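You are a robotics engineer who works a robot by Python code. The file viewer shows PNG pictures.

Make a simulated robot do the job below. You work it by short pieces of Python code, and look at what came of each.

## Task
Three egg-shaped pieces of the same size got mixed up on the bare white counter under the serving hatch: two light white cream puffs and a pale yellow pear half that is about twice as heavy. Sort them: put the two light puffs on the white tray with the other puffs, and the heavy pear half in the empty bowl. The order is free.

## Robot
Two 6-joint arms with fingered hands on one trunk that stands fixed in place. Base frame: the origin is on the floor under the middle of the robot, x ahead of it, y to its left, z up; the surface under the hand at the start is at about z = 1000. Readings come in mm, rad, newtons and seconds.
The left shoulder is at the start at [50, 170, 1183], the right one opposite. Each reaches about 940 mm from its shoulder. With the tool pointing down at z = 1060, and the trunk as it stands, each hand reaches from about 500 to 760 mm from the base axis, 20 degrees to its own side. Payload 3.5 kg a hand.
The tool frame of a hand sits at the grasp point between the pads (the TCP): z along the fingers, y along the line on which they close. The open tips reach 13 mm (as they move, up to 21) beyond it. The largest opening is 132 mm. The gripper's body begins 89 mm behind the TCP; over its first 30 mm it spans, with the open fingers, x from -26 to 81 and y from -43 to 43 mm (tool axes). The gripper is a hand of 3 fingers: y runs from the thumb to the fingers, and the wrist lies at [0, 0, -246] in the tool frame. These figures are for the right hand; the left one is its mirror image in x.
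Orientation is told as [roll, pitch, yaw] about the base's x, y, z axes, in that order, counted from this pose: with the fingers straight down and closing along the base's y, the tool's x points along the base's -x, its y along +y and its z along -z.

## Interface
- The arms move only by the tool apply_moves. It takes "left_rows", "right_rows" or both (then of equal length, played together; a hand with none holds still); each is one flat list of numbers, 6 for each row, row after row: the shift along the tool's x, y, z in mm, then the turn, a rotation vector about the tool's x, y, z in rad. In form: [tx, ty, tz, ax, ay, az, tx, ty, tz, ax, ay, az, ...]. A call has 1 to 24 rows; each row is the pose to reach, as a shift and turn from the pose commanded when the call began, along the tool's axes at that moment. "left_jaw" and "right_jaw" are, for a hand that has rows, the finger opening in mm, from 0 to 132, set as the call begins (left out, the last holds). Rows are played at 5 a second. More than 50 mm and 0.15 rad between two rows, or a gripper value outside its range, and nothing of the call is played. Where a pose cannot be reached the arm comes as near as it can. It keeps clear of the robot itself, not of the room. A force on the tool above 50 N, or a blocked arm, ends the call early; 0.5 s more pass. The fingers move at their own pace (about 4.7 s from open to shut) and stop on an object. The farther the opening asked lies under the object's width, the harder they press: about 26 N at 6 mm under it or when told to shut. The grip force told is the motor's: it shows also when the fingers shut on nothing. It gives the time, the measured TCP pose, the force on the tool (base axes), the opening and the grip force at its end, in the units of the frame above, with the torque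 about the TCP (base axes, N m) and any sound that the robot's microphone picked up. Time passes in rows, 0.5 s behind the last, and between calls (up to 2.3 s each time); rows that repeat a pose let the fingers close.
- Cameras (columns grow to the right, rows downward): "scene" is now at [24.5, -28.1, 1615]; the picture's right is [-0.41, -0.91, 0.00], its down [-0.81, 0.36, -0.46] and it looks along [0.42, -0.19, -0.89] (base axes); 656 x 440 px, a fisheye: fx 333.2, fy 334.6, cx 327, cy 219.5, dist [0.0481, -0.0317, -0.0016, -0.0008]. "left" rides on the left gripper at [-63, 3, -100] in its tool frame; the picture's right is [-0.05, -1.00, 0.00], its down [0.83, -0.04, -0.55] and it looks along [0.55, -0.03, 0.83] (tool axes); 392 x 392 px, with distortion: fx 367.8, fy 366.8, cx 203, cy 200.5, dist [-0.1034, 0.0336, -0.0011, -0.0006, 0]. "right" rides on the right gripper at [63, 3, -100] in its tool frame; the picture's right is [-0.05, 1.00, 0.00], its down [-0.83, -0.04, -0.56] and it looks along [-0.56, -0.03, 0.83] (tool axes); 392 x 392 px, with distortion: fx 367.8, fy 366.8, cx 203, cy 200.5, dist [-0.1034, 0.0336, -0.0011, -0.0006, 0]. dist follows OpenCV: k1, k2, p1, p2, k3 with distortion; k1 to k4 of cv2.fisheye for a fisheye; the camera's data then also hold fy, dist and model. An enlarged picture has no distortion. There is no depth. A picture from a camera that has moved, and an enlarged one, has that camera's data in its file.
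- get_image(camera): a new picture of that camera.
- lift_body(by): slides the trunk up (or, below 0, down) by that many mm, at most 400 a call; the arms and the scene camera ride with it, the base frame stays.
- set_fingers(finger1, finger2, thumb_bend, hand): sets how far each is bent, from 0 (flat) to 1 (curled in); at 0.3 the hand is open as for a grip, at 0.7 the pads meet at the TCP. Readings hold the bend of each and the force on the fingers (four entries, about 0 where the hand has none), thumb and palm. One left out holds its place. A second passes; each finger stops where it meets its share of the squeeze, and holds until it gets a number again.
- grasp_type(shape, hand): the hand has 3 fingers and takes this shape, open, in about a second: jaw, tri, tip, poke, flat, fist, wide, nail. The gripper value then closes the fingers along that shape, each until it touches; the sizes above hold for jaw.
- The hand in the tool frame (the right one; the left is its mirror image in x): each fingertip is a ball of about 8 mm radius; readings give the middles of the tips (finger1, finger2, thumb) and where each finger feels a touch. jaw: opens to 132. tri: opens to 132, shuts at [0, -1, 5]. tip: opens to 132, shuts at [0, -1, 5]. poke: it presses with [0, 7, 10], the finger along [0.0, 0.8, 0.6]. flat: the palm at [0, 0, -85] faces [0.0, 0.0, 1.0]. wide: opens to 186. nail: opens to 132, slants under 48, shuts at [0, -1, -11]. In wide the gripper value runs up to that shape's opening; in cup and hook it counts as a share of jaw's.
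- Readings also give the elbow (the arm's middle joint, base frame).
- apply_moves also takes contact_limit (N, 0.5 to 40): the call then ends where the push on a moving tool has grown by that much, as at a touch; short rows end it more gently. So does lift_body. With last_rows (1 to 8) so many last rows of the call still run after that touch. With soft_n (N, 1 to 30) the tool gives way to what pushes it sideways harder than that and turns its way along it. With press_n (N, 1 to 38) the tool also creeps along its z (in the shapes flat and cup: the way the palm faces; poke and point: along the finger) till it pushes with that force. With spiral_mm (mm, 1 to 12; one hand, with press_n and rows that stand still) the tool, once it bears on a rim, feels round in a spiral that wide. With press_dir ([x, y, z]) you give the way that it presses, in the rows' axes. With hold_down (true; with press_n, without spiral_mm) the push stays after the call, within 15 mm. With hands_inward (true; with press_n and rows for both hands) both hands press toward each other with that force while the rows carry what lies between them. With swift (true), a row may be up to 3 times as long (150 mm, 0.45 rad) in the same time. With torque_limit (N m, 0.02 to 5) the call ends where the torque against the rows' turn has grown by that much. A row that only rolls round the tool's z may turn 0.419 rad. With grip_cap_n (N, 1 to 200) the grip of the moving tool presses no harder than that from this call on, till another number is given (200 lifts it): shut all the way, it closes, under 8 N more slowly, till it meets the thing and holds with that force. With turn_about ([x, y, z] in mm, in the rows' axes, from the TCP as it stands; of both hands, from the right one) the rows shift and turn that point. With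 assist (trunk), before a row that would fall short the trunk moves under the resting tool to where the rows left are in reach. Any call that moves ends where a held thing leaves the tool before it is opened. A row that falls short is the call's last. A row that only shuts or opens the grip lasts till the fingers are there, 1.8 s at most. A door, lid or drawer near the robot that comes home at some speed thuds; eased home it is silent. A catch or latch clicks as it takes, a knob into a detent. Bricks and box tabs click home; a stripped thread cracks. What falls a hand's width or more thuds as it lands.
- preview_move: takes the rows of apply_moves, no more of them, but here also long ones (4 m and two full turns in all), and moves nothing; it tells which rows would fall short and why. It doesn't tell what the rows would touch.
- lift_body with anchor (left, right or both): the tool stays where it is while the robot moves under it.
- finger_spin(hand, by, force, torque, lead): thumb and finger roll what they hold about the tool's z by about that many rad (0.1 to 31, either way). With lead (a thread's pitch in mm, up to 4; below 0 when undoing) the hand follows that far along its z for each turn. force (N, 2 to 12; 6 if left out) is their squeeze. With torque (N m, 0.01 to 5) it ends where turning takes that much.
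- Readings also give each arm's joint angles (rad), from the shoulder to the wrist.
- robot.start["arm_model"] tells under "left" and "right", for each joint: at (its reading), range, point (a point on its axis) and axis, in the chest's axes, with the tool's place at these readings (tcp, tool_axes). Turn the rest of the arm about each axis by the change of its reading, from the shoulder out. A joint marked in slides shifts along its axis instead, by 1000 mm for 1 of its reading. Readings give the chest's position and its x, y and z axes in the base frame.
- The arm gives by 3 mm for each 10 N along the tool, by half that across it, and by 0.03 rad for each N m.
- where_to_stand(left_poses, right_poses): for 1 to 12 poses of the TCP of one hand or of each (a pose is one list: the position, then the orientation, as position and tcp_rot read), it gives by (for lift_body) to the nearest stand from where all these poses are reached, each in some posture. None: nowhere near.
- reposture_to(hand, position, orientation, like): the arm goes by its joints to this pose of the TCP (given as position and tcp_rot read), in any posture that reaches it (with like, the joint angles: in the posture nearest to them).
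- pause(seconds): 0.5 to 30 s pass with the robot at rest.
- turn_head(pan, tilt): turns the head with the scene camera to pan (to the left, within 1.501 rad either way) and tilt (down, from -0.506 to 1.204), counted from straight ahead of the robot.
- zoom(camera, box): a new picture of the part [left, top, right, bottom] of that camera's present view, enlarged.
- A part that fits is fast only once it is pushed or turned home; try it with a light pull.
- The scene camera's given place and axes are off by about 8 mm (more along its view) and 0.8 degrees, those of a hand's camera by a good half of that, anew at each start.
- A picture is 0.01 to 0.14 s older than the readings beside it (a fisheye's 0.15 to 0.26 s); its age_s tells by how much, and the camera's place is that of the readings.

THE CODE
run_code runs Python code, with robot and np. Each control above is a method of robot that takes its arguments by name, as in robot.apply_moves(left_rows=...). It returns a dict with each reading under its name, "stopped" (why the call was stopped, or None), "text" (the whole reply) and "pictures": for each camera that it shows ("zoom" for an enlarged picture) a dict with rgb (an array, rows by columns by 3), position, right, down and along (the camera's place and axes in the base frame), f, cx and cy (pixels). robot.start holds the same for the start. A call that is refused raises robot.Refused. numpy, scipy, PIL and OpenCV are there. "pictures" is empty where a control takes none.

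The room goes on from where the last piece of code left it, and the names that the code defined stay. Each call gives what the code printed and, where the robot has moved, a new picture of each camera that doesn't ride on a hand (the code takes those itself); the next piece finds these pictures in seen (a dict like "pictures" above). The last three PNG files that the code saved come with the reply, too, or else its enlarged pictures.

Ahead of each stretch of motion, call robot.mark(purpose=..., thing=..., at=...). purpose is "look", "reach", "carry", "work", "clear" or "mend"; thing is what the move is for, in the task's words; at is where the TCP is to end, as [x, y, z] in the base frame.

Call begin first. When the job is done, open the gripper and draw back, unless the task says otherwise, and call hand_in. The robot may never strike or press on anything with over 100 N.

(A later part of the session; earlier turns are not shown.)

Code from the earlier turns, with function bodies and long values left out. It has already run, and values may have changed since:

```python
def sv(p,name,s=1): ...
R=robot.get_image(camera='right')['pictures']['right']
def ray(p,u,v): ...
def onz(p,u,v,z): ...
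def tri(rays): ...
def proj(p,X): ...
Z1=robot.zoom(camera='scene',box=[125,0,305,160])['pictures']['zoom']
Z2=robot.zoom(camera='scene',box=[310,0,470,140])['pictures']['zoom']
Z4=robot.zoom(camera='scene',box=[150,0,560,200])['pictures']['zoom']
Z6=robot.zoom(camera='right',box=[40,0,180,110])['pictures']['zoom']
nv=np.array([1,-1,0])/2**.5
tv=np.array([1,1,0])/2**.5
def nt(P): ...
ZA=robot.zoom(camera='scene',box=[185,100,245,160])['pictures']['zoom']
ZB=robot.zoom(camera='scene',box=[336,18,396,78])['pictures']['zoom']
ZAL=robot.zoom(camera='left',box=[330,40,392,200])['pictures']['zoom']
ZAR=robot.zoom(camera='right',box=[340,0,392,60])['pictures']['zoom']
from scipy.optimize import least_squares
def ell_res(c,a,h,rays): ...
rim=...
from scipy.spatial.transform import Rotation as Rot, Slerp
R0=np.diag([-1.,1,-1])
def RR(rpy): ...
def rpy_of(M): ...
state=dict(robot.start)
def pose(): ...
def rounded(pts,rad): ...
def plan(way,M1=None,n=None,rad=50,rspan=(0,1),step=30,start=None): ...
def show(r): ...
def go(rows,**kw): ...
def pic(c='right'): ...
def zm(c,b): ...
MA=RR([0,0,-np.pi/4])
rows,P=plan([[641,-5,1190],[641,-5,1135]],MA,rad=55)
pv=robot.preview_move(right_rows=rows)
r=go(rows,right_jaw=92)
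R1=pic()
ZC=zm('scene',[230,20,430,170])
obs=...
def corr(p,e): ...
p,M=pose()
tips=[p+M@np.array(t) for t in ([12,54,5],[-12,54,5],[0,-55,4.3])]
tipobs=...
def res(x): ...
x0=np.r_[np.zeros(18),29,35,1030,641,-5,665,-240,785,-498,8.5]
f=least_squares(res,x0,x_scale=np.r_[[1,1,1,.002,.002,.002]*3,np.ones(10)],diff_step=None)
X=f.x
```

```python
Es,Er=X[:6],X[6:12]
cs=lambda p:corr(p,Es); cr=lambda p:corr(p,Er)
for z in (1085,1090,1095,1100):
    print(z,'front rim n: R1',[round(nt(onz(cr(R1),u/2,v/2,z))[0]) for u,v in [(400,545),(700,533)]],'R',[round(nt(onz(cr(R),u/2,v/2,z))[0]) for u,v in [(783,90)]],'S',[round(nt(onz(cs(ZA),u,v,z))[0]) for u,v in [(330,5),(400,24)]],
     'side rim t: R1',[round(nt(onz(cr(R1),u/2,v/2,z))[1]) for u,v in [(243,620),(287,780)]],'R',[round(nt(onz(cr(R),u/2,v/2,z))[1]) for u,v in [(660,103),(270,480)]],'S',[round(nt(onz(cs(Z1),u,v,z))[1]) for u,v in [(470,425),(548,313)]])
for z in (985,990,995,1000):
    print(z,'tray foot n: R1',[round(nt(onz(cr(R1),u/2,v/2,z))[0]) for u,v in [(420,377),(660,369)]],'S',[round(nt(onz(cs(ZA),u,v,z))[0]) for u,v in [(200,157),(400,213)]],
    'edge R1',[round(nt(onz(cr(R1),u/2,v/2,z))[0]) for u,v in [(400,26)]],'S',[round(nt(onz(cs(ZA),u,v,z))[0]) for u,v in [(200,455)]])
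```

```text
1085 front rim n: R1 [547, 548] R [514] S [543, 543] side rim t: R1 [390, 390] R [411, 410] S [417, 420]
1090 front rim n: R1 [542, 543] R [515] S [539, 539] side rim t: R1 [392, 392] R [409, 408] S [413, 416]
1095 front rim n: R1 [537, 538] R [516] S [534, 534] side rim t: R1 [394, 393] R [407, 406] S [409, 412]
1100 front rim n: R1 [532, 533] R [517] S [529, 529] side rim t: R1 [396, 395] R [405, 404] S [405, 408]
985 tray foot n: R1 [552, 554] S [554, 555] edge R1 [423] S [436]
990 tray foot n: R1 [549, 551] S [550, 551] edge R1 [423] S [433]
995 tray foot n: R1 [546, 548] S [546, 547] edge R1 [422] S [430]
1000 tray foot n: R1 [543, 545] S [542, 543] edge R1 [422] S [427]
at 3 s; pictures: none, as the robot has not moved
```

```python
robot.mark(purpose='reach',thing='white cream puff in front of the tray',at=[644.5,-15,1029])
rows,P=plan([[644.5,-15,1085],[644.5,-15,1029]],MA,n=6)
r=go(rows)
R2=pic();sv(R2,'r.png',2)
print(proj(cr(R2),[644.5,-15,1027])*2)
sv(zm('left',[290,30,392,220]),'l.png',2)
sv(zm('scene',[160,70,270,170]),'z1.png')
```

```text
stopped None
  clock 4.7
  right_position [646.0, -12.4, 1029.0]
  right_tcp_rot [-0.004, -0.007, -0.786]
  right_wrist_force [-0.7, -0.8, -0.1]
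  right_moment [0.01, 0.0, -0.01]
  right_gripper_width 89.0
  right_finger_force 0.1
  right_shape jaw
  right_bend [0.42, 0.42, 0.43]
  right_finger forces [0.0, 0.0, 0.0, 0.1, 0.0, 0.0]
  right_fingertips [[12.1, 53.9, 4.9], [-12.0, 54.2, 4.7], [-0.4, -55.0, 4.5]]
  right_joint angles [-0.26, 1.723, 0.0, 0.201, -0.007, -1.721, -0.525]
  right_elbow [549.0, -38.6, 1263.7]
  right joints allow a turn about the tool's z of [3.491, -2.443]
  chest position [1.9, 0.6, 1182.3]
[404.28  354.149]
at 5 s; pictures: scene, r.png, l.png, z1.png
```

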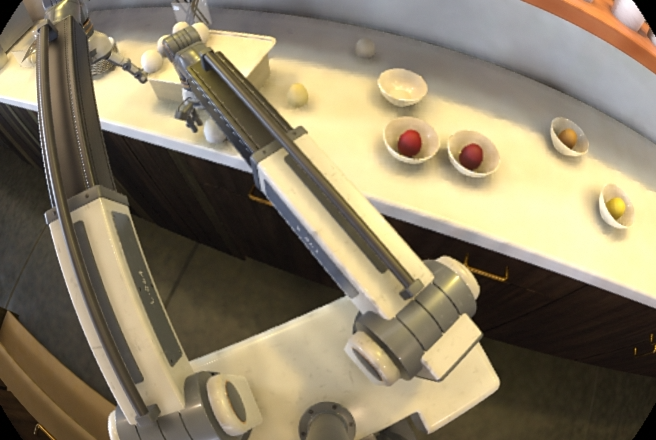

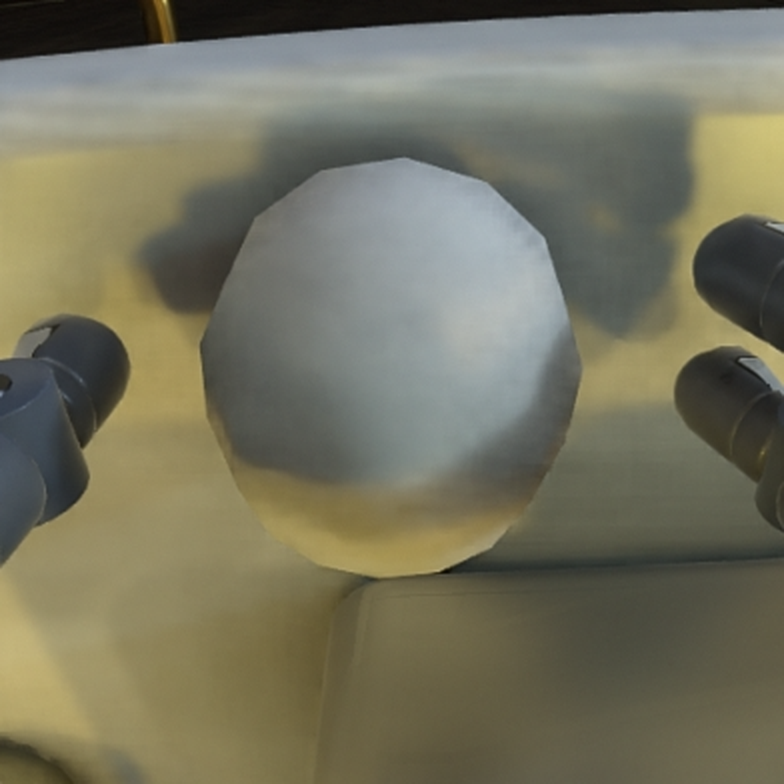

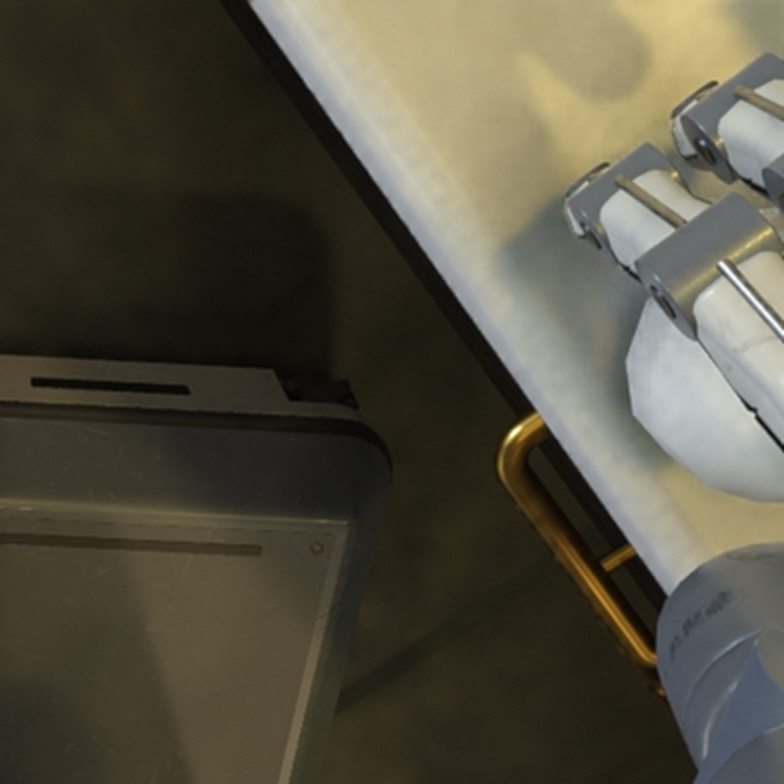

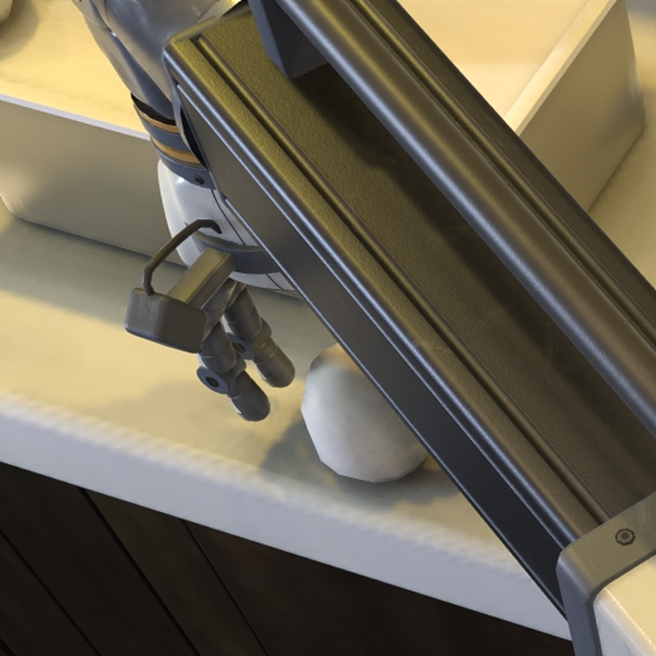

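```python
r=go([0,-1.5,0,0,0,0],right_jaw=45,grip_cap_n=6)
R3=pic();sv(R3,'r.png',2)
```

```text
stopped None
  clock 5.3
  right_position [643.6, -14.9, 1029.5]
  right_tcp_rot [-0.004, -0.007, -0.786]
  right_wrist_force [-0.3, 0.2, -0.6]
  right_moment [0.0, -0.01, -0.01]
  right_gripper_width 72.0
  right_finger_force 0.1
  right_shape jaw
  right_bend [0.51, 0.51, 0.47]
  right_finger forces [0.1, 0.1, 0.1, 0.1, 0.0, 0.0]
  right_fingertips [[11.6, 38.3, 4.7], [-12.0, 38.6, 5.3], [0.2, -41.3, 3.3]]
  right_joint angles [-0.26, 1.723, 0.0, 0.199, -0.007, -1.721, -0.527]
  right_elbow [546.1, -34.6, 1263.7]
  right joints allow a turn about the tool's z of [3.491, -2.443]
  chest position [2.0, 0.6, 1182.3]
at 5 s; pictures: scene, r.png
```

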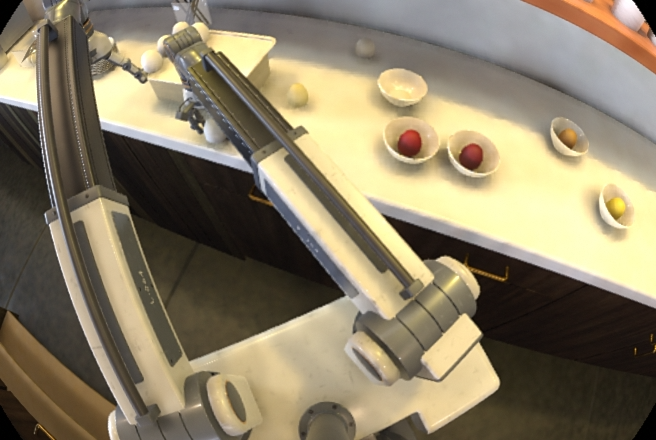

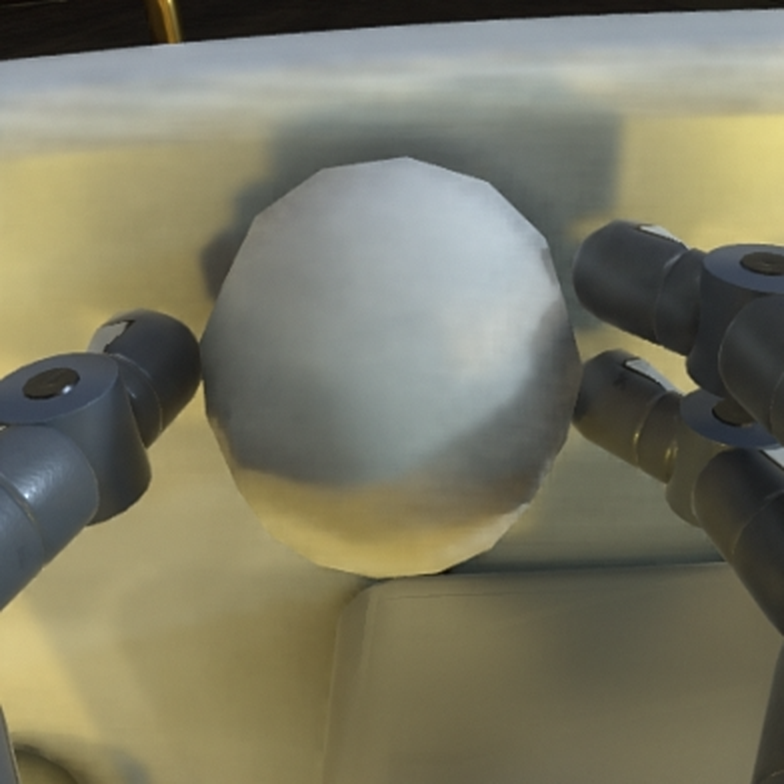

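```python
r=robot.get_image(camera='right');show(r);print(r['text'][:300]);R3=r['pictures']['right'];sv(R3,'r.png',2)
def xy(n,t,z): return nv*n+tv*t+np.array([0,0,z])
for n_,t_ in [(575,570),(590,480),(620,560),(650,480),(690,560)]:
    q=xy(n_,t_,1135);print(n_,t_,q,np.linalg.norm(q+[0,0,246]-np.array([50,-170,1183])))
print([nt(onz(cs(Z1),*q,1135)) for q in [(172,304),(217,257),(282,272),(260,210),(325,228)]])
```

```text
stopped None
taken
575 570 [ 809.637   -3.536 1135.   ] 802.4731721535138
590 480 [ 756.604  -77.782 1135.   ] 739.5929831986391
620 560 [ 834.386  -42.426 1135.   ] 818.9874367069264
650 480 [ 799.031 -120.208 1135.   ] 776.3569808878758
690 560 [ 883.883  -91.924 1135.   ] 860.6169488356803
[array([ 561.211,  688.928, 1135.   ]), array([ 631.948,  692.733, 1135.   ]), array([ 633.4  ,  625.552, 1135.   ]), array([ 708.174,  698.625, 1135.   ]), array([ 704.559,  625.918, 1135.   ])]
at 5 s; pictures: r.png
```

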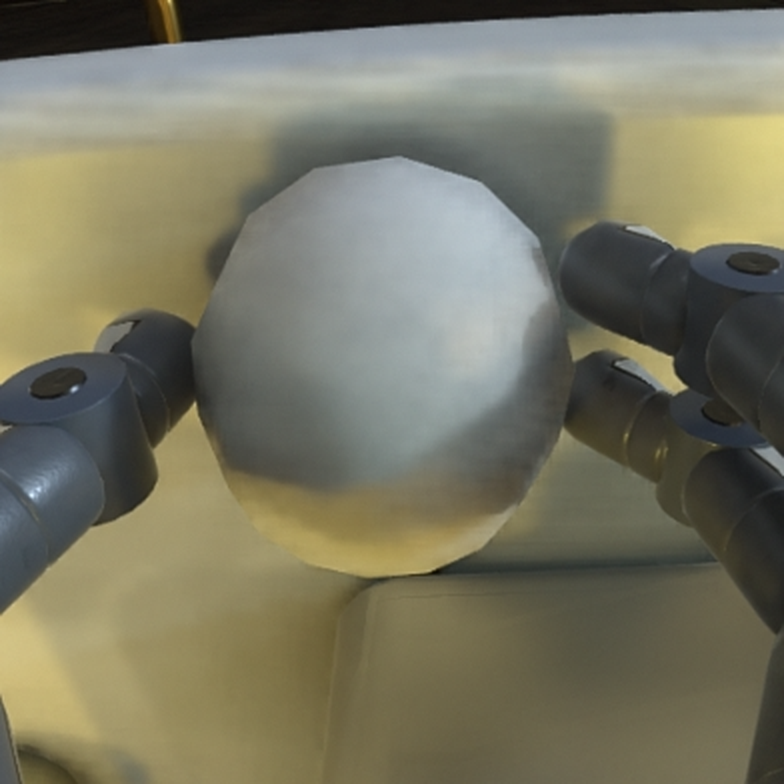

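```python
r=robot.pause(seconds=0.5);state.update(r);show(r)
def tilted(P,yaw,tilt):
    d=np.array([P[0]-50,P[1]+170,0.]);d/=np.linalg.norm(d)
    ax=np.cross([0,0,-1.],d)
    return Rot.from_rotvec(ax*tilt).as_matrix()@RR([0,0,yaw])
for tl in (0,3,6,9):
    T=xy(590,470,1135)
    rows,P=plan([[644,-15,1180],xy(590,470,1180),T],tilted(T,-np.pi/4,np.radians(tl)),rad=40,rspan=(0.25,0.8))
    print(tl,robot.preview_move(right_rows=rows)['text'])
```

```text
stopped None
  clock 6.0
  left_mean force [-0.1, 0.03, -0.11]
  right_position [643.6, -14.9, 1029.3]
  right_tcp_rot [-0.004, -0.007, -0.786]
  right_wrist_force [-0.5, 0.0, -0.7]
  right_mean force [0.05, 0.27, -0.4]
  right_moment [-0.01, -0.01, 0.0]
  right_gripper_width 53.9
  right_finger_force 5.8
  right_shape jaw
  right_bend [0.56, 0.55, 0.52]
  right_finger forces [1.7, 2.4, 0.0, 0.0, 4.1, 0.0]
  right_fingertips [[12.1, 31.1, 4.9], [-11.8, 32.8, 4.8], [0.0, -38.9, 3.5]]
  right_touch [[9.3, 25.5, 4.7], [-8.6, 26.0, 4.5], [-1.2, -31.6, 3.5]]
  right_joint angles [-0.26, 1.723, 0.0, 0.199, -0.007, -1.721, -0.527]
  right_elbow [546.1, -34.6, 1263.7]
  chest position [2.0, 0.6, 1182.3]
0 right hand would fall short: row 9, 10, 11, 12, 13, 14 (row 9: joint 3 at its end (1 is at the shoulder); short by 4.0 mm and 0.0 rad; no clear posture reaches the last pose from here; it does with the tool turned by [0.367, -0.367, 0.0] rad about the base axes; with assist the robot looks for a place from which the rows are in reach)
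right fingertips at the last pose, as now bent (base frame): [[763.0, -54.0, 1130.0], [781.0, -71.0, 1130.0], [722.0, -113.0, 1131.0]]
3 right hand would fall short: row 10, 11, 12, 13, 14 (row 10: joint 3 at its end (1 is at the shoulder); short by 16.0 mm and 0.0 rad; no clear posture reaches the last pose from here; it does with the tool turned by [0.367, -0.367, 0.017] rad about the base axes; with assist the robot looks for a place from which the rows are in reach)
right fingertips at the last pose, as now bent (base frame): [[763.0, -54.0, 1131.0], [781.0, -71.0, 1132.0], [722.0, -113.0, 1129.0]]
6 right hand would fall short: row 11, 12, 13, 14 (row 11: joint 3 at its end (1 is at the shoulder); short by 22.0 mm and 0.0 rad; no clear posture reaches the last pose from here; it does with the tool turned by [0.0, -0.262, 0.0] rad about the base axes; with assist the robot looks for a place from which the rows are in reach)
right fingertips at the last pose, as now bent (base frame): [[763.0, -54.0, 1132.0], [781.0, -71.0, 1134.0], [722.0, -112.0, 1128.0]]
9 every row is in reach
right fingertips at the last pose, as now bent (base frame): [[763.0, -54.0, 1133.0], [781.0, -71.0, 1135.0], [723.0, -112.0, 1126.0]]
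at 6 s; pictures: scene
```

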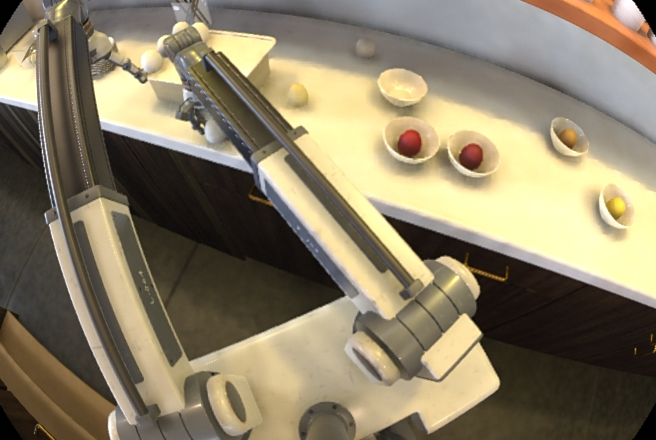

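```python
TA=xy(583,464,1135)
robot.mark(purpose='carry',thing='white cream puff to the white tray',at=[float(x) for x in TA])
r=robot.lift_body(by=40);state.update(r);show(r)
MTA=tilted(TA,-np.pi/4,np.radians(5.5))
p,_=pose()
rows,P=plan([[p[0],p[1],1185],xy(583,464,1185),xy(583,464,1163)],MTA,rad=35,rspan=(0.25,0.8))
for q,M in P: print(nt(q))
pv=robot.preview_move(right_rows=rows)['text'];print(pv)
if 'every row' in pv and r['stopped'] is None and r['right_gripper_width']>48:
    r=go(rows+rows[-6:]*3)
    R4=pic();sv(R4,'r.png',2);Z7=zm('scene',[150,0,560,200]);sv(Z7,'z2.png');Z8=zm('scene',[140,10,300,150]);sv(Z8,'z1.png')
```

```text
stopped None
  clock 7.1
  right_position [644.8, -15.1, 1068.3]
  right_tcp_rot [-0.004, -0.007, -0.786]
  right_wrist_force [0.9, -0.2, 0.6]
  right_moment [-0.02, -0.02, 0.03]
  right_gripper_width 53.4
  right_finger_force 6.5
  right_shape jaw
  right_bend [0.56, 0.56, 0.52]
  right_finger forces [1.9, 2.9, 0.0, 0.0, 4.9, 0.1]
  right_fingertips [[12.1, 31.1, 4.9], [-11.8, 32.8, 4.8], [0.0, -38.9, 3.5]]
  right_touch [[8.8, 24.7, 4.5], [-8.4, 25.5, 4.6], [-0.8, -31.5, 3.0]]
  right_joint angles [-0.26, 1.724, 0.0, 0.199, -0.007, -1.723, -0.527]
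  right_elbow [548.6, -35.2, 1302.1]
  chest position [1.7, -0.9, 1221.9]
[ 466.62   445.265 1074.781]
[ 466.62   445.265 1091.21 ]
[ 466.62   445.265 1116.789]
[ 466.62   445.265 1144.151]
[ 471.179  445.999 1170.773]
[ 493.393  449.575 1184.454]
[ 520.383  453.92  1185.   ]
[ 547.397  458.269 1185.   ]
[ 571.939  462.219 1180.837]
[ 582.193  463.87  1169.134]
[ 583.  464. 1163.]
every row is in reach
right fingertips at the last pose, as now bent (base frame): [[753.0, -53.0, 1161.0], [771.0, -69.0, 1162.0], [712.0, -111.0, 1157.0]]
stopped None
  clock 10.0
  left_mean force [-0.18, 0.05, -0.43]
  right_position [738.5, -84.6, 1164.2]
  right_tcp_rot [0.078, -0.057, -0.788]
  right_wrist_force [0.6, 0.1, -0.6]
  right_mean force [0.27, -0.01, -0.76]
  right_moment [0.0, -0.02, 0.02]
  right_gripper_width 53.4
  right_finger_force 6.5
  right_shape jaw
  right_bend [0.56, 0.56, 0.52]
  right_finger forces [1.8, 2.9, 0.1, 0.1, 4.8, 0.0]
  right_fingertips [[12.1, 31.1, 4.9], [-11.8, 32.8, 4.8], [0.0, -38.9, 3.5]]
  right_touch [[9.1, 24.8, 5.4], [-8.8, 25.9, 5.2], [-1.2, -32.0, 4.0]]
  right_joint angles [-0.122, 1.845, 0.0, 0.276, 0.003, -1.747, -0.663]
  right_elbow [621.5, -100.5, 1381.9]
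  right joints allow a turn about the tool's z of [3.665, -2.269]
  chest position [1.7, -1.0, 1221.9]
at 10 s; pictures: scene, r.png, z2.png, z1.png
```

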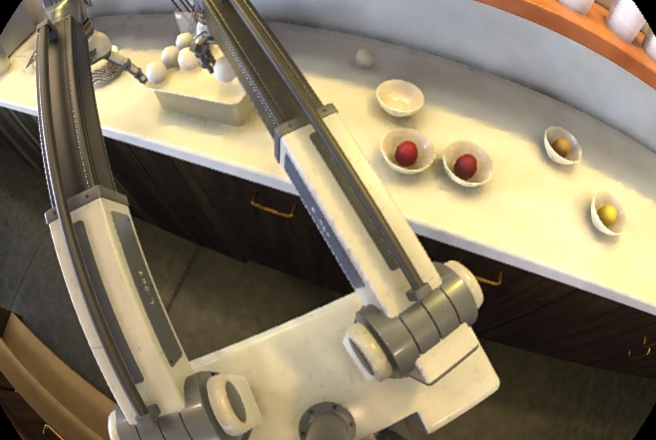

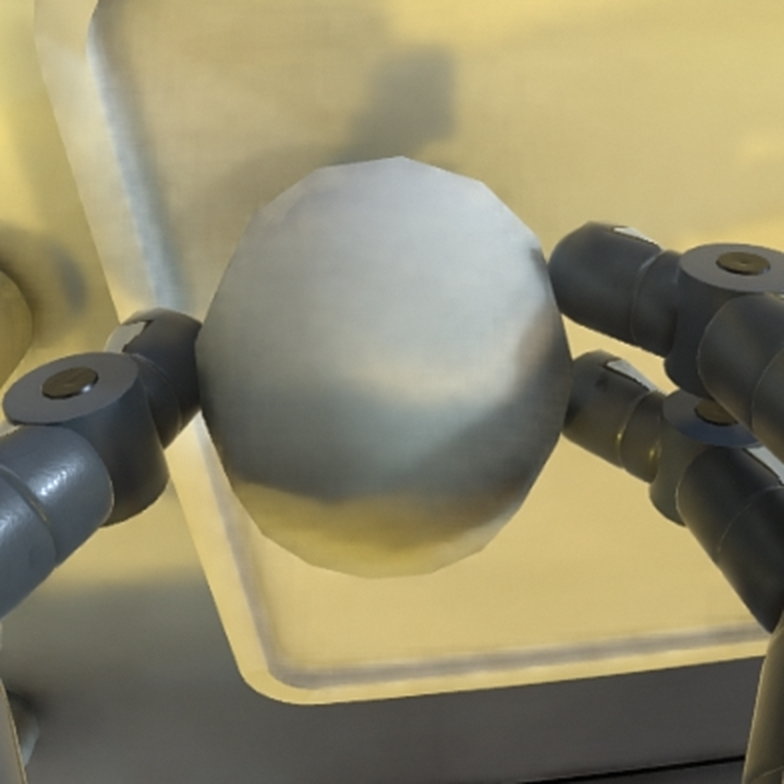

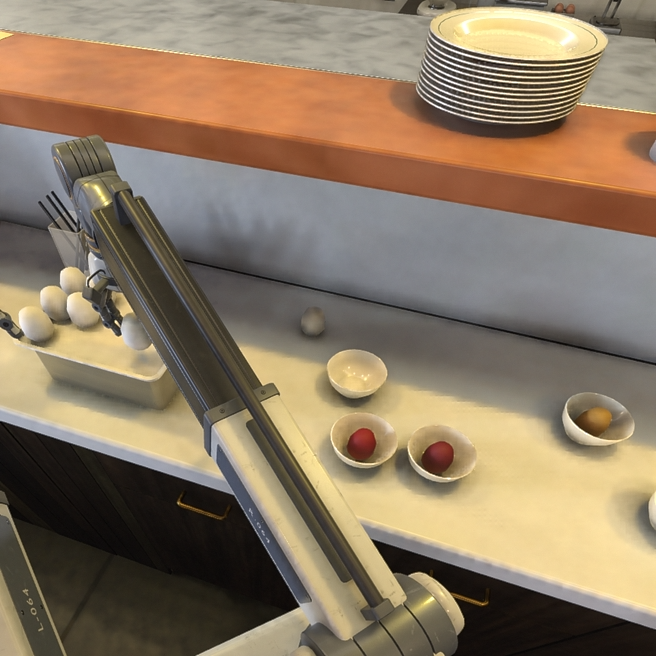

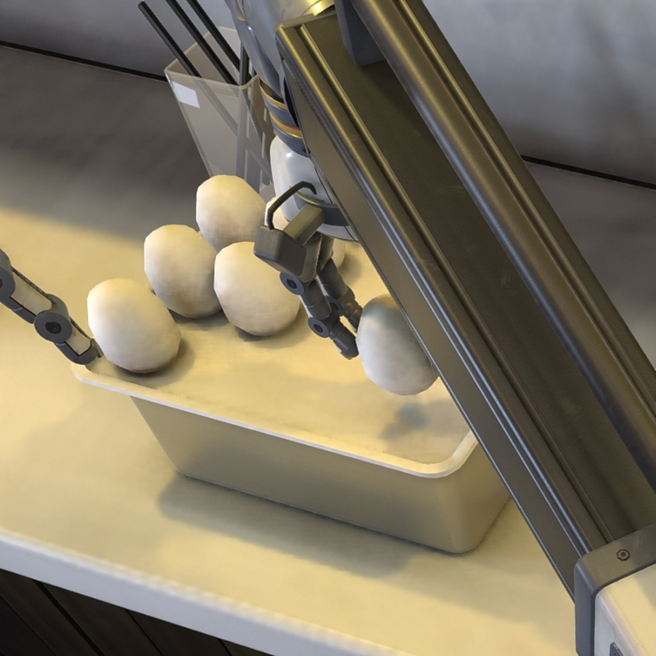

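```python
def line(rs,k):
    A=np.zeros((2,2));b=np.zeros(2);L=[]
    for o,d in rs:
        o=nt(o)[[k,2]];d=nt(d)[[k,2]];d/=np.linalg.norm(d);M=np.eye(2)-np.outer(d,d);A+=M;b+=M@o;L.append((o,M))
    x=np.linalg.solve(A,b);return x,np.array([np.linalg.norm(M@(x-o)) for o,M in L])
r2=lambda p,u,v:ray(cr(p),(u-.5)/2,(v-.5)/2)
print('side rim',line([r2(R,500,250),r2(R1,287,780),r2(R4,90,230),ray(cs(ZC),135,212)],1))
print('far rim',line([r2(R,450,682),r2(R4,500,689),ray(cs(ZC),80,139)],0))
print('far floor',line([r2(R,450,637),r2(R4,500,653),ray(cs(ZC),80,155)],0))
print('front rim',line([r2(R,783,90),r2(R1,500,541),ray(cs(Z8),280,430),ray(cs(ZA),400,24)],0))
print('ledge low',line([ray(cs(Z4),400,158),ray(cs(Z7),400,192)],0))
print('ledge low',line([ray(cs(Z4),655,198),ray(cs(Z7),655,235)],0))
```

```text
side rim (array([ 398.647, 1110.492]), array([0.502, 0.831, 1.019, 0.376]))
far rim (array([ 762.899, 1113.343]), array([0.667, 1.927, 2.578]))
far floor (array([ 740.013, 1113.751]), array([0.221, 1.514, 1.728]))
front rim (array([ 519.326, 1112.108]), array([0.02 , 0.639, 0.679, 1.305]))
ledge low (array([ 802.396, 1353.706]), array([0., 0.]))
ledge low (array([ 817.763, 1349.241]), array([0., 0.]))
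at 10 s; pictures: none, as the robot has not moved
```

```python
def rows_to(Ps):
    p0,M0=pose();out=[]
    for p,M in Ps: out+=list(M0.T@(np.array(p,float)-p0))+list(Rot.from_matrix(M0.T@M).as_rotvec())
    return [float(x) for x in out]
zs=[1160,1155,1151,1148]+list(np.arange(1146,1123,-2))
tl=[5.2,4.8,4.4,4.2]+[4]*20
rows=rows_to([(xy(583,464,z),tilted(TA,-np.pi/4,np.radians(t))) for z,t in zip(zs,tl)])
pv=robot.preview_move(right_rows=rows)['text'];print(pv)
if 'every row' in pv:
    r=go(rows,contact_limit=2)
    R5=pic();sv(R5,'r.png',2);sv(zm('scene',[170,30,280,130]),'z1.png')
```

```text
every row is in reach
right fingertips at the last pose, as now bent (base frame): [[755.0, -52.0, 1120.0], [772.0, -69.0, 1121.0], [714.0, -111.0, 1117.0]]
stopped stopped in row 13 (right hand): the force on the tool changed by as much as was asked; the commanded pose now lies on the row's line, as far along as the tool got
  clock 13.2
  right_position [739.5, -83.5, 1133.9]
  right_tcp_rot [0.056, -0.044, -0.784]
  right_wrist_force [0.6, 0.1, -1.3]
  right_moment [-0.02, 0.04, -0.01]
  right_gripper_width 53.1
  right_finger_force 5.7
  right_shape jaw
  right_bend [0.56, 0.56, 0.52]
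  right_finger forces [2.1, 3.0, 0.0, 0.1, 5.1, 0.0]
  right_fingertips [[12.1, 31.1, 4.9], [-11.8, 32.8, 4.8], [-0.2, -38.5, 3.3]]
  right_touch [[8.4, 25.1, 5.1], [-9.3, 25.8, 4.7], [0.6, -32.5, 3.9]]
  right_joint angles [-0.126, 1.801, 0.0, 0.274, -0.002, -1.728, -0.66]
  right_elbow [622.4, -95.5, 1358.0]
  right joints allow a turn about the tool's z of [3.665, -2.269]
  chest position [1.7, -1.0, 1221.9]
at 13 s; pictures: scene, r.png, z1.png
```

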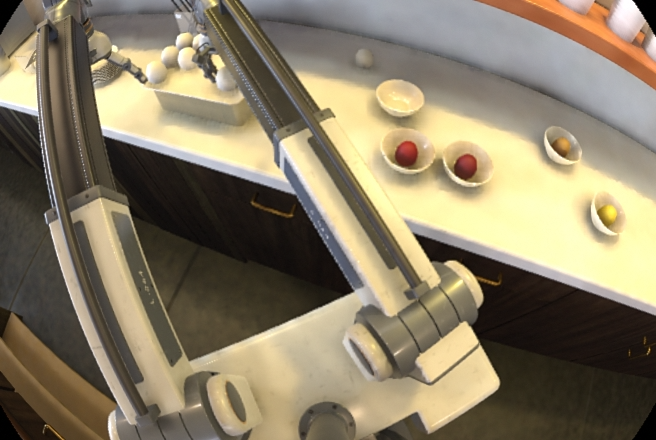

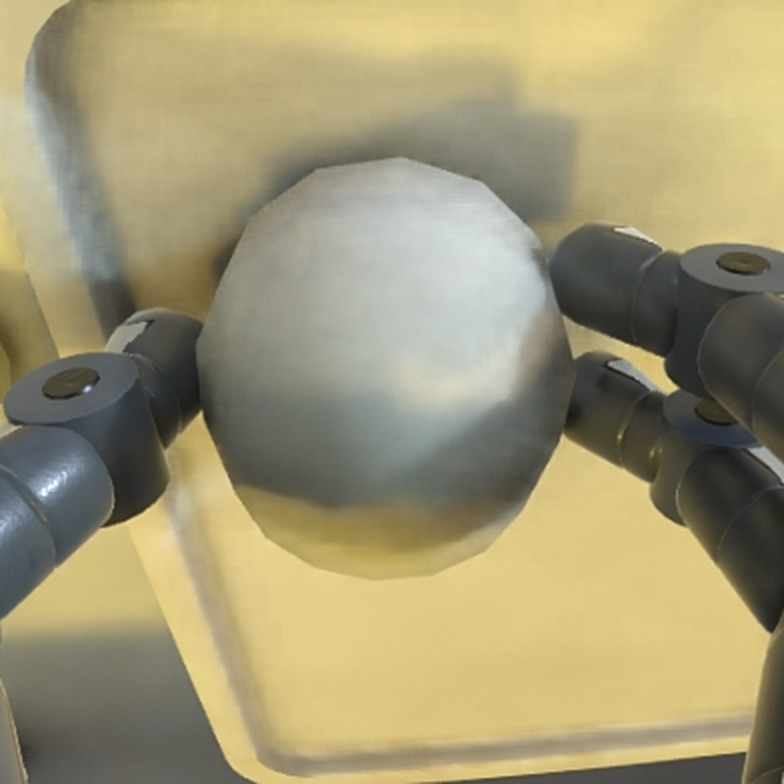

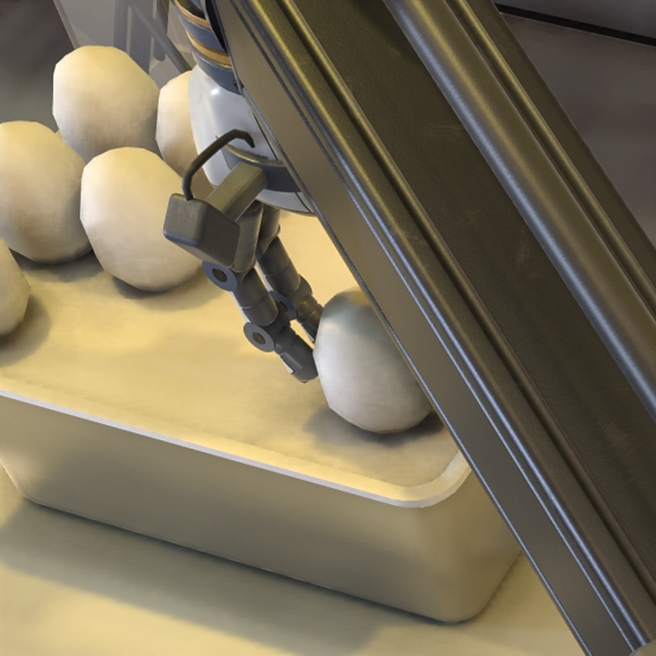

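```python
p,M=pose()
def in_tool(pc,u,v,x):
    o,d=r2(pc,u,v);o=M.T@(o-p);d=M.T@d;return o+d*(x-o[0])/d[0]
print('thumb dip',in_tool(R5,70,383,9),in_tool(R5,5,400,9),'f1 dip',in_tool(R5,745,263,21),in_tool(R5,680,262,21))
robot.mark(purpose='clear',thing='white cream puff on the tray',at=[float(x) for x in xy(565,460,1200)])
r=go([0,0,0,0,0,0],right_jaw=89)
R6=pic();sv(R6,'r.png',2)
```

```text
thumb dip [  9.    -46.654 -17.857] [  9.    -54.387 -21.375] f1 dip [ 21.     41.611 -17.089] [ 21.     33.72  -15.981]
stopped None
  clock 14.8
  left_mean force [0.07, 0.18, -0.08]
  right_position [739.6, -83.5, 1134.1]
  right_tcp_rot [0.056, -0.044, -0.784]
  right_wrist_force [0.0, 0.8, -0.4]
  right_mean force [-0.1, -0.36, -0.2]
  right_moment [-0.02, -0.02, 0.0]
  right_gripper_width 87.3
  right_finger_force 0.1
  right_shape jaw
  right_bend [0.43, 0.43, 0.44]
  right_finger forces [0.1, 0.0, 0.1, 0.1, 0.0, 0.0]
  right_fingertips [[12.5, 53.0, 5.0], [-11.9, 51.1, 5.1], [-0.3, -53.8, 3.5]]
  right_joint angles [-0.126, 1.801, 0.0, 0.274, -0.002, -1.728, -0.66]
  right_elbow [622.4, -95.5, 1358.0]
  right joints allow a turn about the tool's z of [3.665, -2.269]
  chest position [1.7, -1.0, 1221.9]
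at 15 s; pictures: scene, r.png
```

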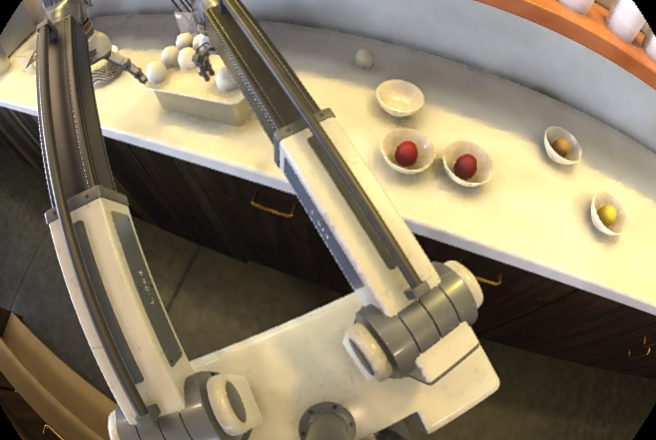

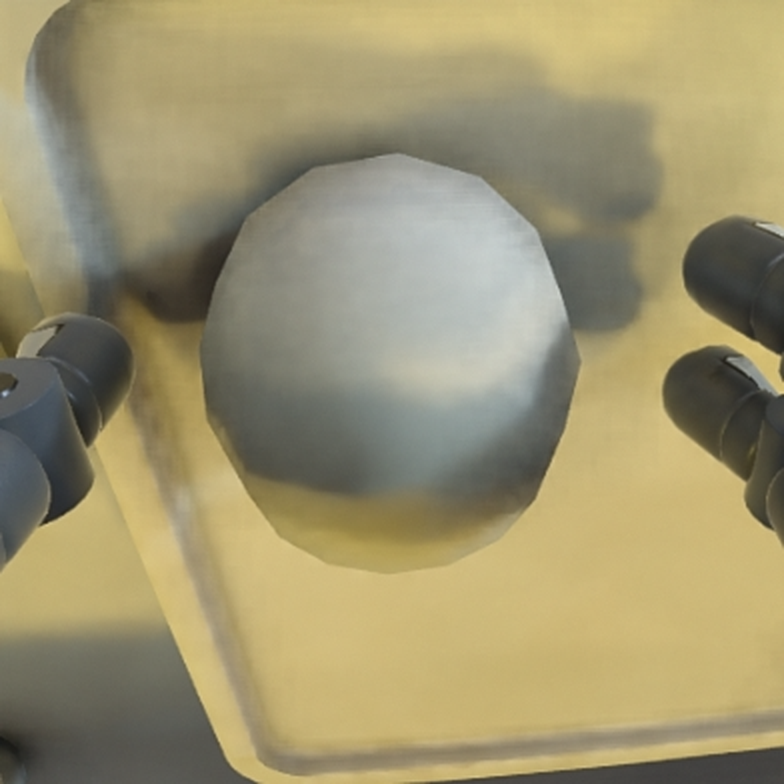

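```python
yawC=np.radians(-35);MC=RR([0,0,yawC])
rows,P=plan([xy(560,460,1205),[667,-242,1200],[667,-242,1130]],MC,rad=40,rspan=(0.2,0.9))
for q,M in P: print(nt(q))
pv=robot.preview_move(right_rows=rows)['text'];print(pv)
if 'every row' in pv:
    robot.mark(purpose='reach',thing='pale yellow pear half',at=[667,-242,1031])
    r=go(rows)
    R7=pic();sv(R7,'r.png',2);Z9=zm('scene',[345,35,445,135]);sv(Z9,'z1.png');Z10=zm('scene',[140,10,300,150]);sv(Z10,'z2.png')
```

```text
[ 580.439  463.651 1139.188]
[ 576.578  462.961 1151.622]
[ 570.511  461.705 1171.413]
[ 567.562  451.688 1195.15 ]
[ 576.387  428.526 1203.853]
[ 588.759  404.581 1203.263]
[ 601.173  380.659 1202.513]
[ 613.587  356.738 1201.763]
[ 625.998  332.821 1200.88 ]
[ 637.426  310.8   1191.696]
[ 642.514  300.995 1168.282]
[ 642.76   300.52  1147.834]
[ 642.76   300.52  1135.066]
[ 642.76  300.52 1130.  ]
every row is in reach
right fingertips at the last pose, as now bent (base frame): [[688.0, -192.0, 1124.0], [708.0, -206.0, 1124.0], [637.0, -286.0, 1125.0]]
stopped None
  clock 18.0
  right_position [667.9, -241.6, 1129.8]
  right_tcp_rot [0.0, 0.003, -0.608]
  right_wrist_force [0.1, 0.2, -1.0]
  right_moment [0.01, -0.03, 0.01]
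  right_gripper_width 87.3
  right_finger_force 0.0
  right_shape jaw
  right_bend [0.43, 0.43, 0.44]
  right_finger forces [0.0, 0.1, 0.0, 0.0, 0.0, 0.0]
  right_fingertips [[12.5, 53.0, 5.0], [-11.9, 51.1, 5.1], [-0.3, -53.8, 3.5]]
  right_joint angles [0.115, 1.815, 0.0, 0.22, 0.0, -1.817, -1.077]
  right_elbow [568.4, -228.8, 1353.4]
  right joints allow a turn about the tool's z of [4.014, -1.92]
  chest position [1.6, -1.2, 1222.0]
at 18 s; pictures: scene, r.png, z1.png, z2.png
```

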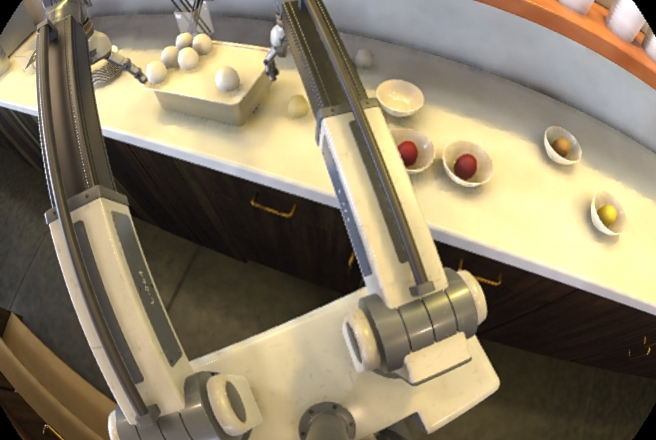

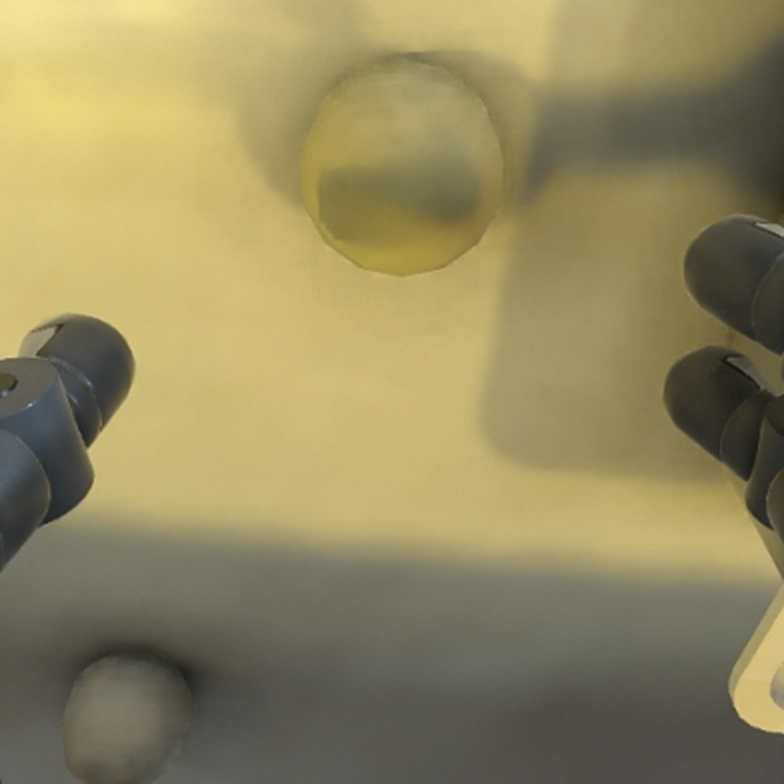

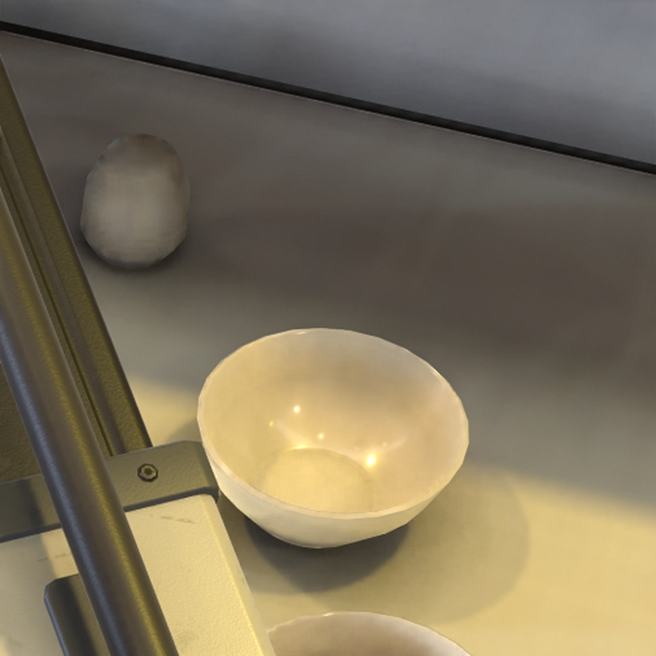

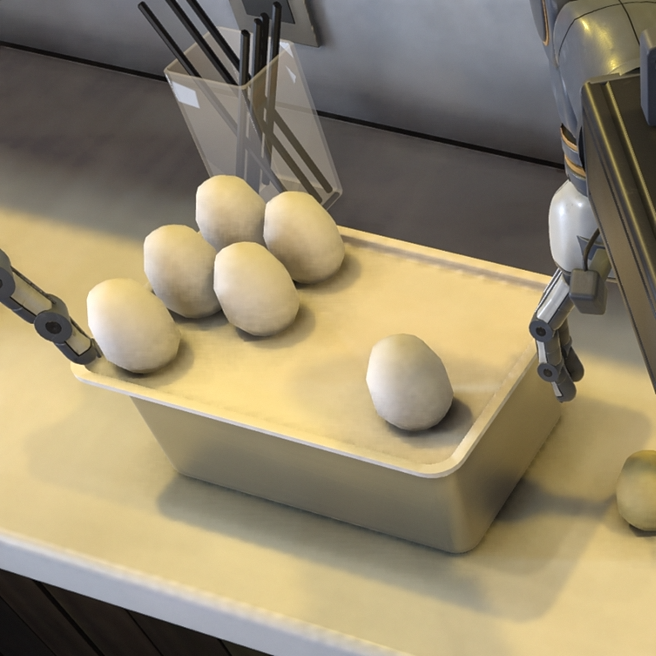

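```python
h2=lambda L:[((u-.5)/2,(v-.5)/2) for u,v in L]
obs['A'].append(('r',R2,h2([(405,157),(323,170),(254,217),(201,346),(206,415),(236,490),(271,540),(324,566),(385,577),(440,572),(490,549),(528,512),(566,440),(582,368),(546,240),(488,183)])))
obs['C'].append(('r',R7,h2([(410,53),(365,62),(325,96),(304,145),(303,195),(325,242),(363,268),(402,276),(440,269),(475,246),(500,205),(503,160),(489,110),(455,70)])))
obs['B'].append(('r',R7,h2([(120,652),(85,667),(66,700),(64,745),(80,779),(160,775),(183,738),(193,705),(180,672),(152,655)])))
obs['B'].append(('s',Z9,[(140,134),(112,141),(87,175),(80,222),(92,252),(113,265),(137,268),(165,257),(187,230),(190,190),(180,156),(162,139)]))
obs['D']=[('r',R6,h2([(398,153),(317,167),(251,213),(200,346),(206,415),(238,487),(274,536),(328,562),(388,574),(445,567),(494,543),(536,500),(566,430),(580,362),(540,233),(483,178)])),
 ('s',Z10,[(400,333),(380,339),(370,355),(366,380),(375,408),(393,426),(415,431),(436,425),(452,404),(451,380),(438,355),(418,337)])]
def res(x):
    E=dict(s=x[:6],r=x[6:12],l=x[12:18]);a,h,zc=x[18:21];out=[]
    for i,k in enumerate('ACBD'):
        c=np.r_[x[21+2*i:23+2*i],zc] if k!='D' else x[28:31]
        for cam,p,pts in obs[k]:
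            q=corr(p,E[cam]);out+=list(ell_res(c,a,h,[ray(q,*u) for u in pts])/1.5)
    for t,p,pts in tipobs:
        q=corr(p,E['r']);out+=list(ell_res(t,x[27],x[27],[ray(q,u/2,v/2) for u,v in pts])/1.)
    out+=list(x[:3]/[5,5,8])+list(x[3:6]/0.01)+list(x[6:9]/3.5)+list(x[9:12]/0.006)+list(x[12:15]/3.5)+list(x[15:18]/0.006)+[(x[27]-8.5)/1]
    return np.array(out)
f=least_squares(res,np.r_[X[:28],739,-84,1133],x_scale=np.r_[[1,1,1,.002,.002,.002]*3,np.ones(13)]);X=f.x
print(X,np.abs(f.fun).max(),f.cost);Es,Er=X[:6],X[6:12]
g=least_squares(lambda c:ell_res(np.r_[c,X[20]],X[18],X[19],[ray(cr(R7),*u) for u in obs['C'][-1][2]]),[667,-242]);print('C from last view',g.x)
rim9=[(197,415),(206,379),(230,353),(268,335),(315,328),(360,333),(404,349),(440,375),(461,405),(469,440),(462,466),(437,495),(400,512),(345,519),(300,515),(255,498),(222,470),(203,442)]
for z in (1040,1050,1055,1060):
    Q=np.array([onz(cs(Z9),*q,z)[:2] for q in rim9]);g=least_squares(lambda x:np.linalg.norm(Q-x[:2],axis=1)-x[2],[590,-500,60])
    Q2=np.array([onz(cs(Z2),*q,z)[:2] for q in rim]);g2=least_squares(lambda x:np.linalg.norm(Q2-x[:2],axis=1)-x[2],[590,-500,60]);print('bowl',z,g.x,g2.x)
for z in (995,1000,1005):
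    for nm,pts in [('floor',[(260,485),(268,463),(290,450),(318,447),(348,456),(368,474),(375,497)]),('foot',[(285,541),(303,547),(325,548),(348,543)])]:
        Q=np.array([onz(cs(Z9),*q,z)[:2] for q in pts]);g=least_squares(lambda x:np.linalg.norm(Q-x[:2],axis=1)-x[2],[580,-505,30]);print(nm,z,g.x)
```

```text
[  -0.22    -2.621    5.178    0.003    0.005    0.015    0.101    3.766
    1.221    0.006   -0.006    0.008    4.892    1.667   -1.423   -0.001
    0.005    0.002   29.837   36.097 1025.149  645.032  -16.16   666.035
 -242.591  787.039 -512.787    8.073  736.866  -86.058 1132.803] 2.179527294432044 63.39984977296822
C from last view [ 664.492 -242.636]
bowl 1040 [ 579.777 -510.333   67.518] [ 580.397 -511.438   66.857]
bowl 1050 [ 570.758 -502.47    66.413] [ 570.749 -503.013   65.687]
bowl 1055 [ 566.248 -498.538   65.86 ] [ 565.925 -498.8     65.102]
bowl 1060 [ 561.739 -494.606   65.308] [ 561.101 -494.587   64.517]
floor 995 [ 581.146 -512.845   29.835]
foot 995 [ 572.234 -505.168   31.541]
floor 1000 [ 576.936 -509.164   29.608]
foot 1000 [ 568.091 -501.545   31.301]
floor 1005 [ 572.725 -505.483   29.38 ]
foot 1005 [ 563.949 -497.923   31.061]
at 18 s; pictures: none, as the robot has not moved
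```

```python
robot.mark(purpose='reach',thing='pale yellow pear half',at=[665.5,-241.5,1031])
rows,P=plan([[665.5,-241.5,1031]],MC,n=6)
r=go(rows)
R8=pic();sv(R8,'r.png',2)
```

```text
stopped None
  clock 19.8
  right_position [667.1, -243.4, 1029.9]
  right_tcp_rot [0.0, 0.003, -0.608]
  right_wrist_force [0.1, -0.2, 0.6]
  right_moment [0.01, 0.0, -0.04]
  right_gripper_width 87.3
  right_finger_force 0.1
  right_shape jaw
  right_bend [0.43, 0.43, 0.44]
  right_finger forces [0.0, 0.0, 0.0, 0.0, 0.0, 0.0]
  right_fingertips [[12.5, 53.0, 5.0], [-11.9, 51.1, 5.1], [-0.3, -53.8, 3.5]]
  right_joint angles [0.119, 1.66, 0.0, 0.202, 0.0, -1.66, -1.079]
  right_elbow [564.5, -231.6, 1272.1]
  right joints allow a turn about the tool's z of [4.014, -1.92]
  chest position [1.6, -1.2, 1221.9]
at 20 s; pictures: scene, r.png
```

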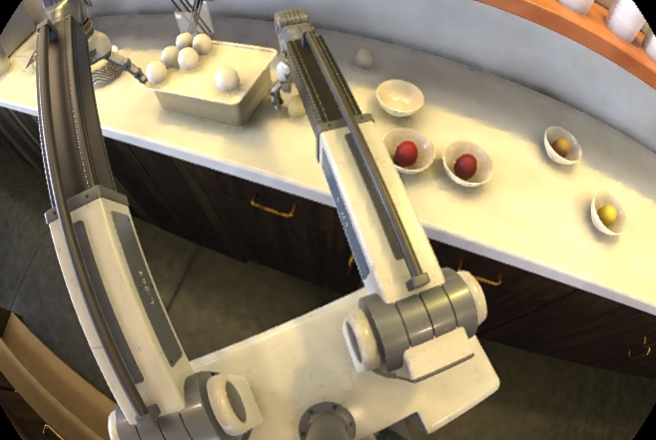

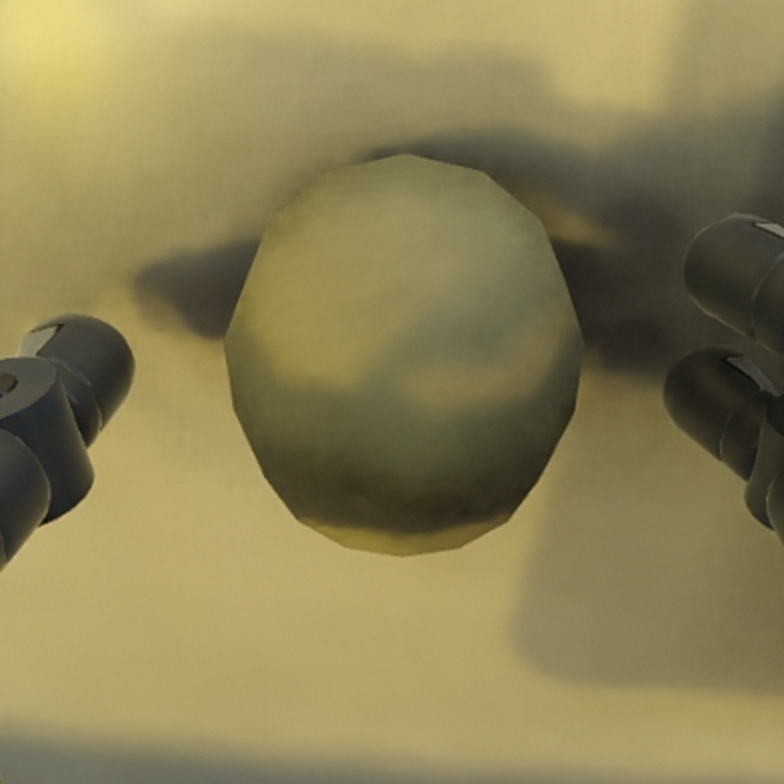

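```python
pts8=h2([(405,154),(330,169),(270,222),(225,340),(233,410),(265,478),(297,520),(345,546),(402,557),(460,548),(508,520),(543,472),(575,408),(584,350),(541,220),(484,172)])
g=least_squares(lambda c:ell_res(c[:3],c[3],c[4],[ray(cr(R7),*u) for u in obs['C'][-1][2]]+[ray(cr(R8),*u) for u in pts8]),[667,-242,1025,29,35]);p,M=pose();print(g.x,M.T@(g.x[:3]-p))
r=go([0,2,1,0,0,0]*5,right_jaw=42,grip_cap_n=7)
sv(pic(),'r.png',2)
```

```text
[ 663.094 -242.03  1029.865   27.254   39.055] [ 4.071 -1.164  0.047]
stopped None
  clock 21.2
  left_mean force [0.25, -0.03, -0.07]
  right_position [667.8, -241.5, 1029.1]
  right_tcp_rot [0.0, 0.003, -0.608]
  right_wrist_force [0.2, -1.1, 0.2]
  right_mean force [0.12, 0.02, -0.02]
  right_moment [0.04, 0.0, -0.01]
  right_gripper_width 49.9
  right_finger_force 6.7
  right_shape jaw
  right_bend [0.57, 0.57, 0.53]
  right_finger forces [2.2, 2.9, 0.0, 0.1, 5.1, 0.0]
  right_fingertips [[12.9, 30.3, 4.6], [-11.4, 30.7, 4.3], [-0.3, -35.8, 3.5]]
  right_touch [[10.6, 23.5, 5.4], [-8.7, 24.5, 5.2], [-1.3, -29.1, 3.3]]
  right_joint angles [0.113, 1.658, 0.0, 0.202, 0.0, -1.66, -1.075]
  right_elbow [568.0, -227.8, 1267.9]
  right joints allow a turn about the tool's z of [4.014, -1.92]
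  chest position [1.6, -1.2, 1221.9]
at 21 s; pictures: scene, r.png
```

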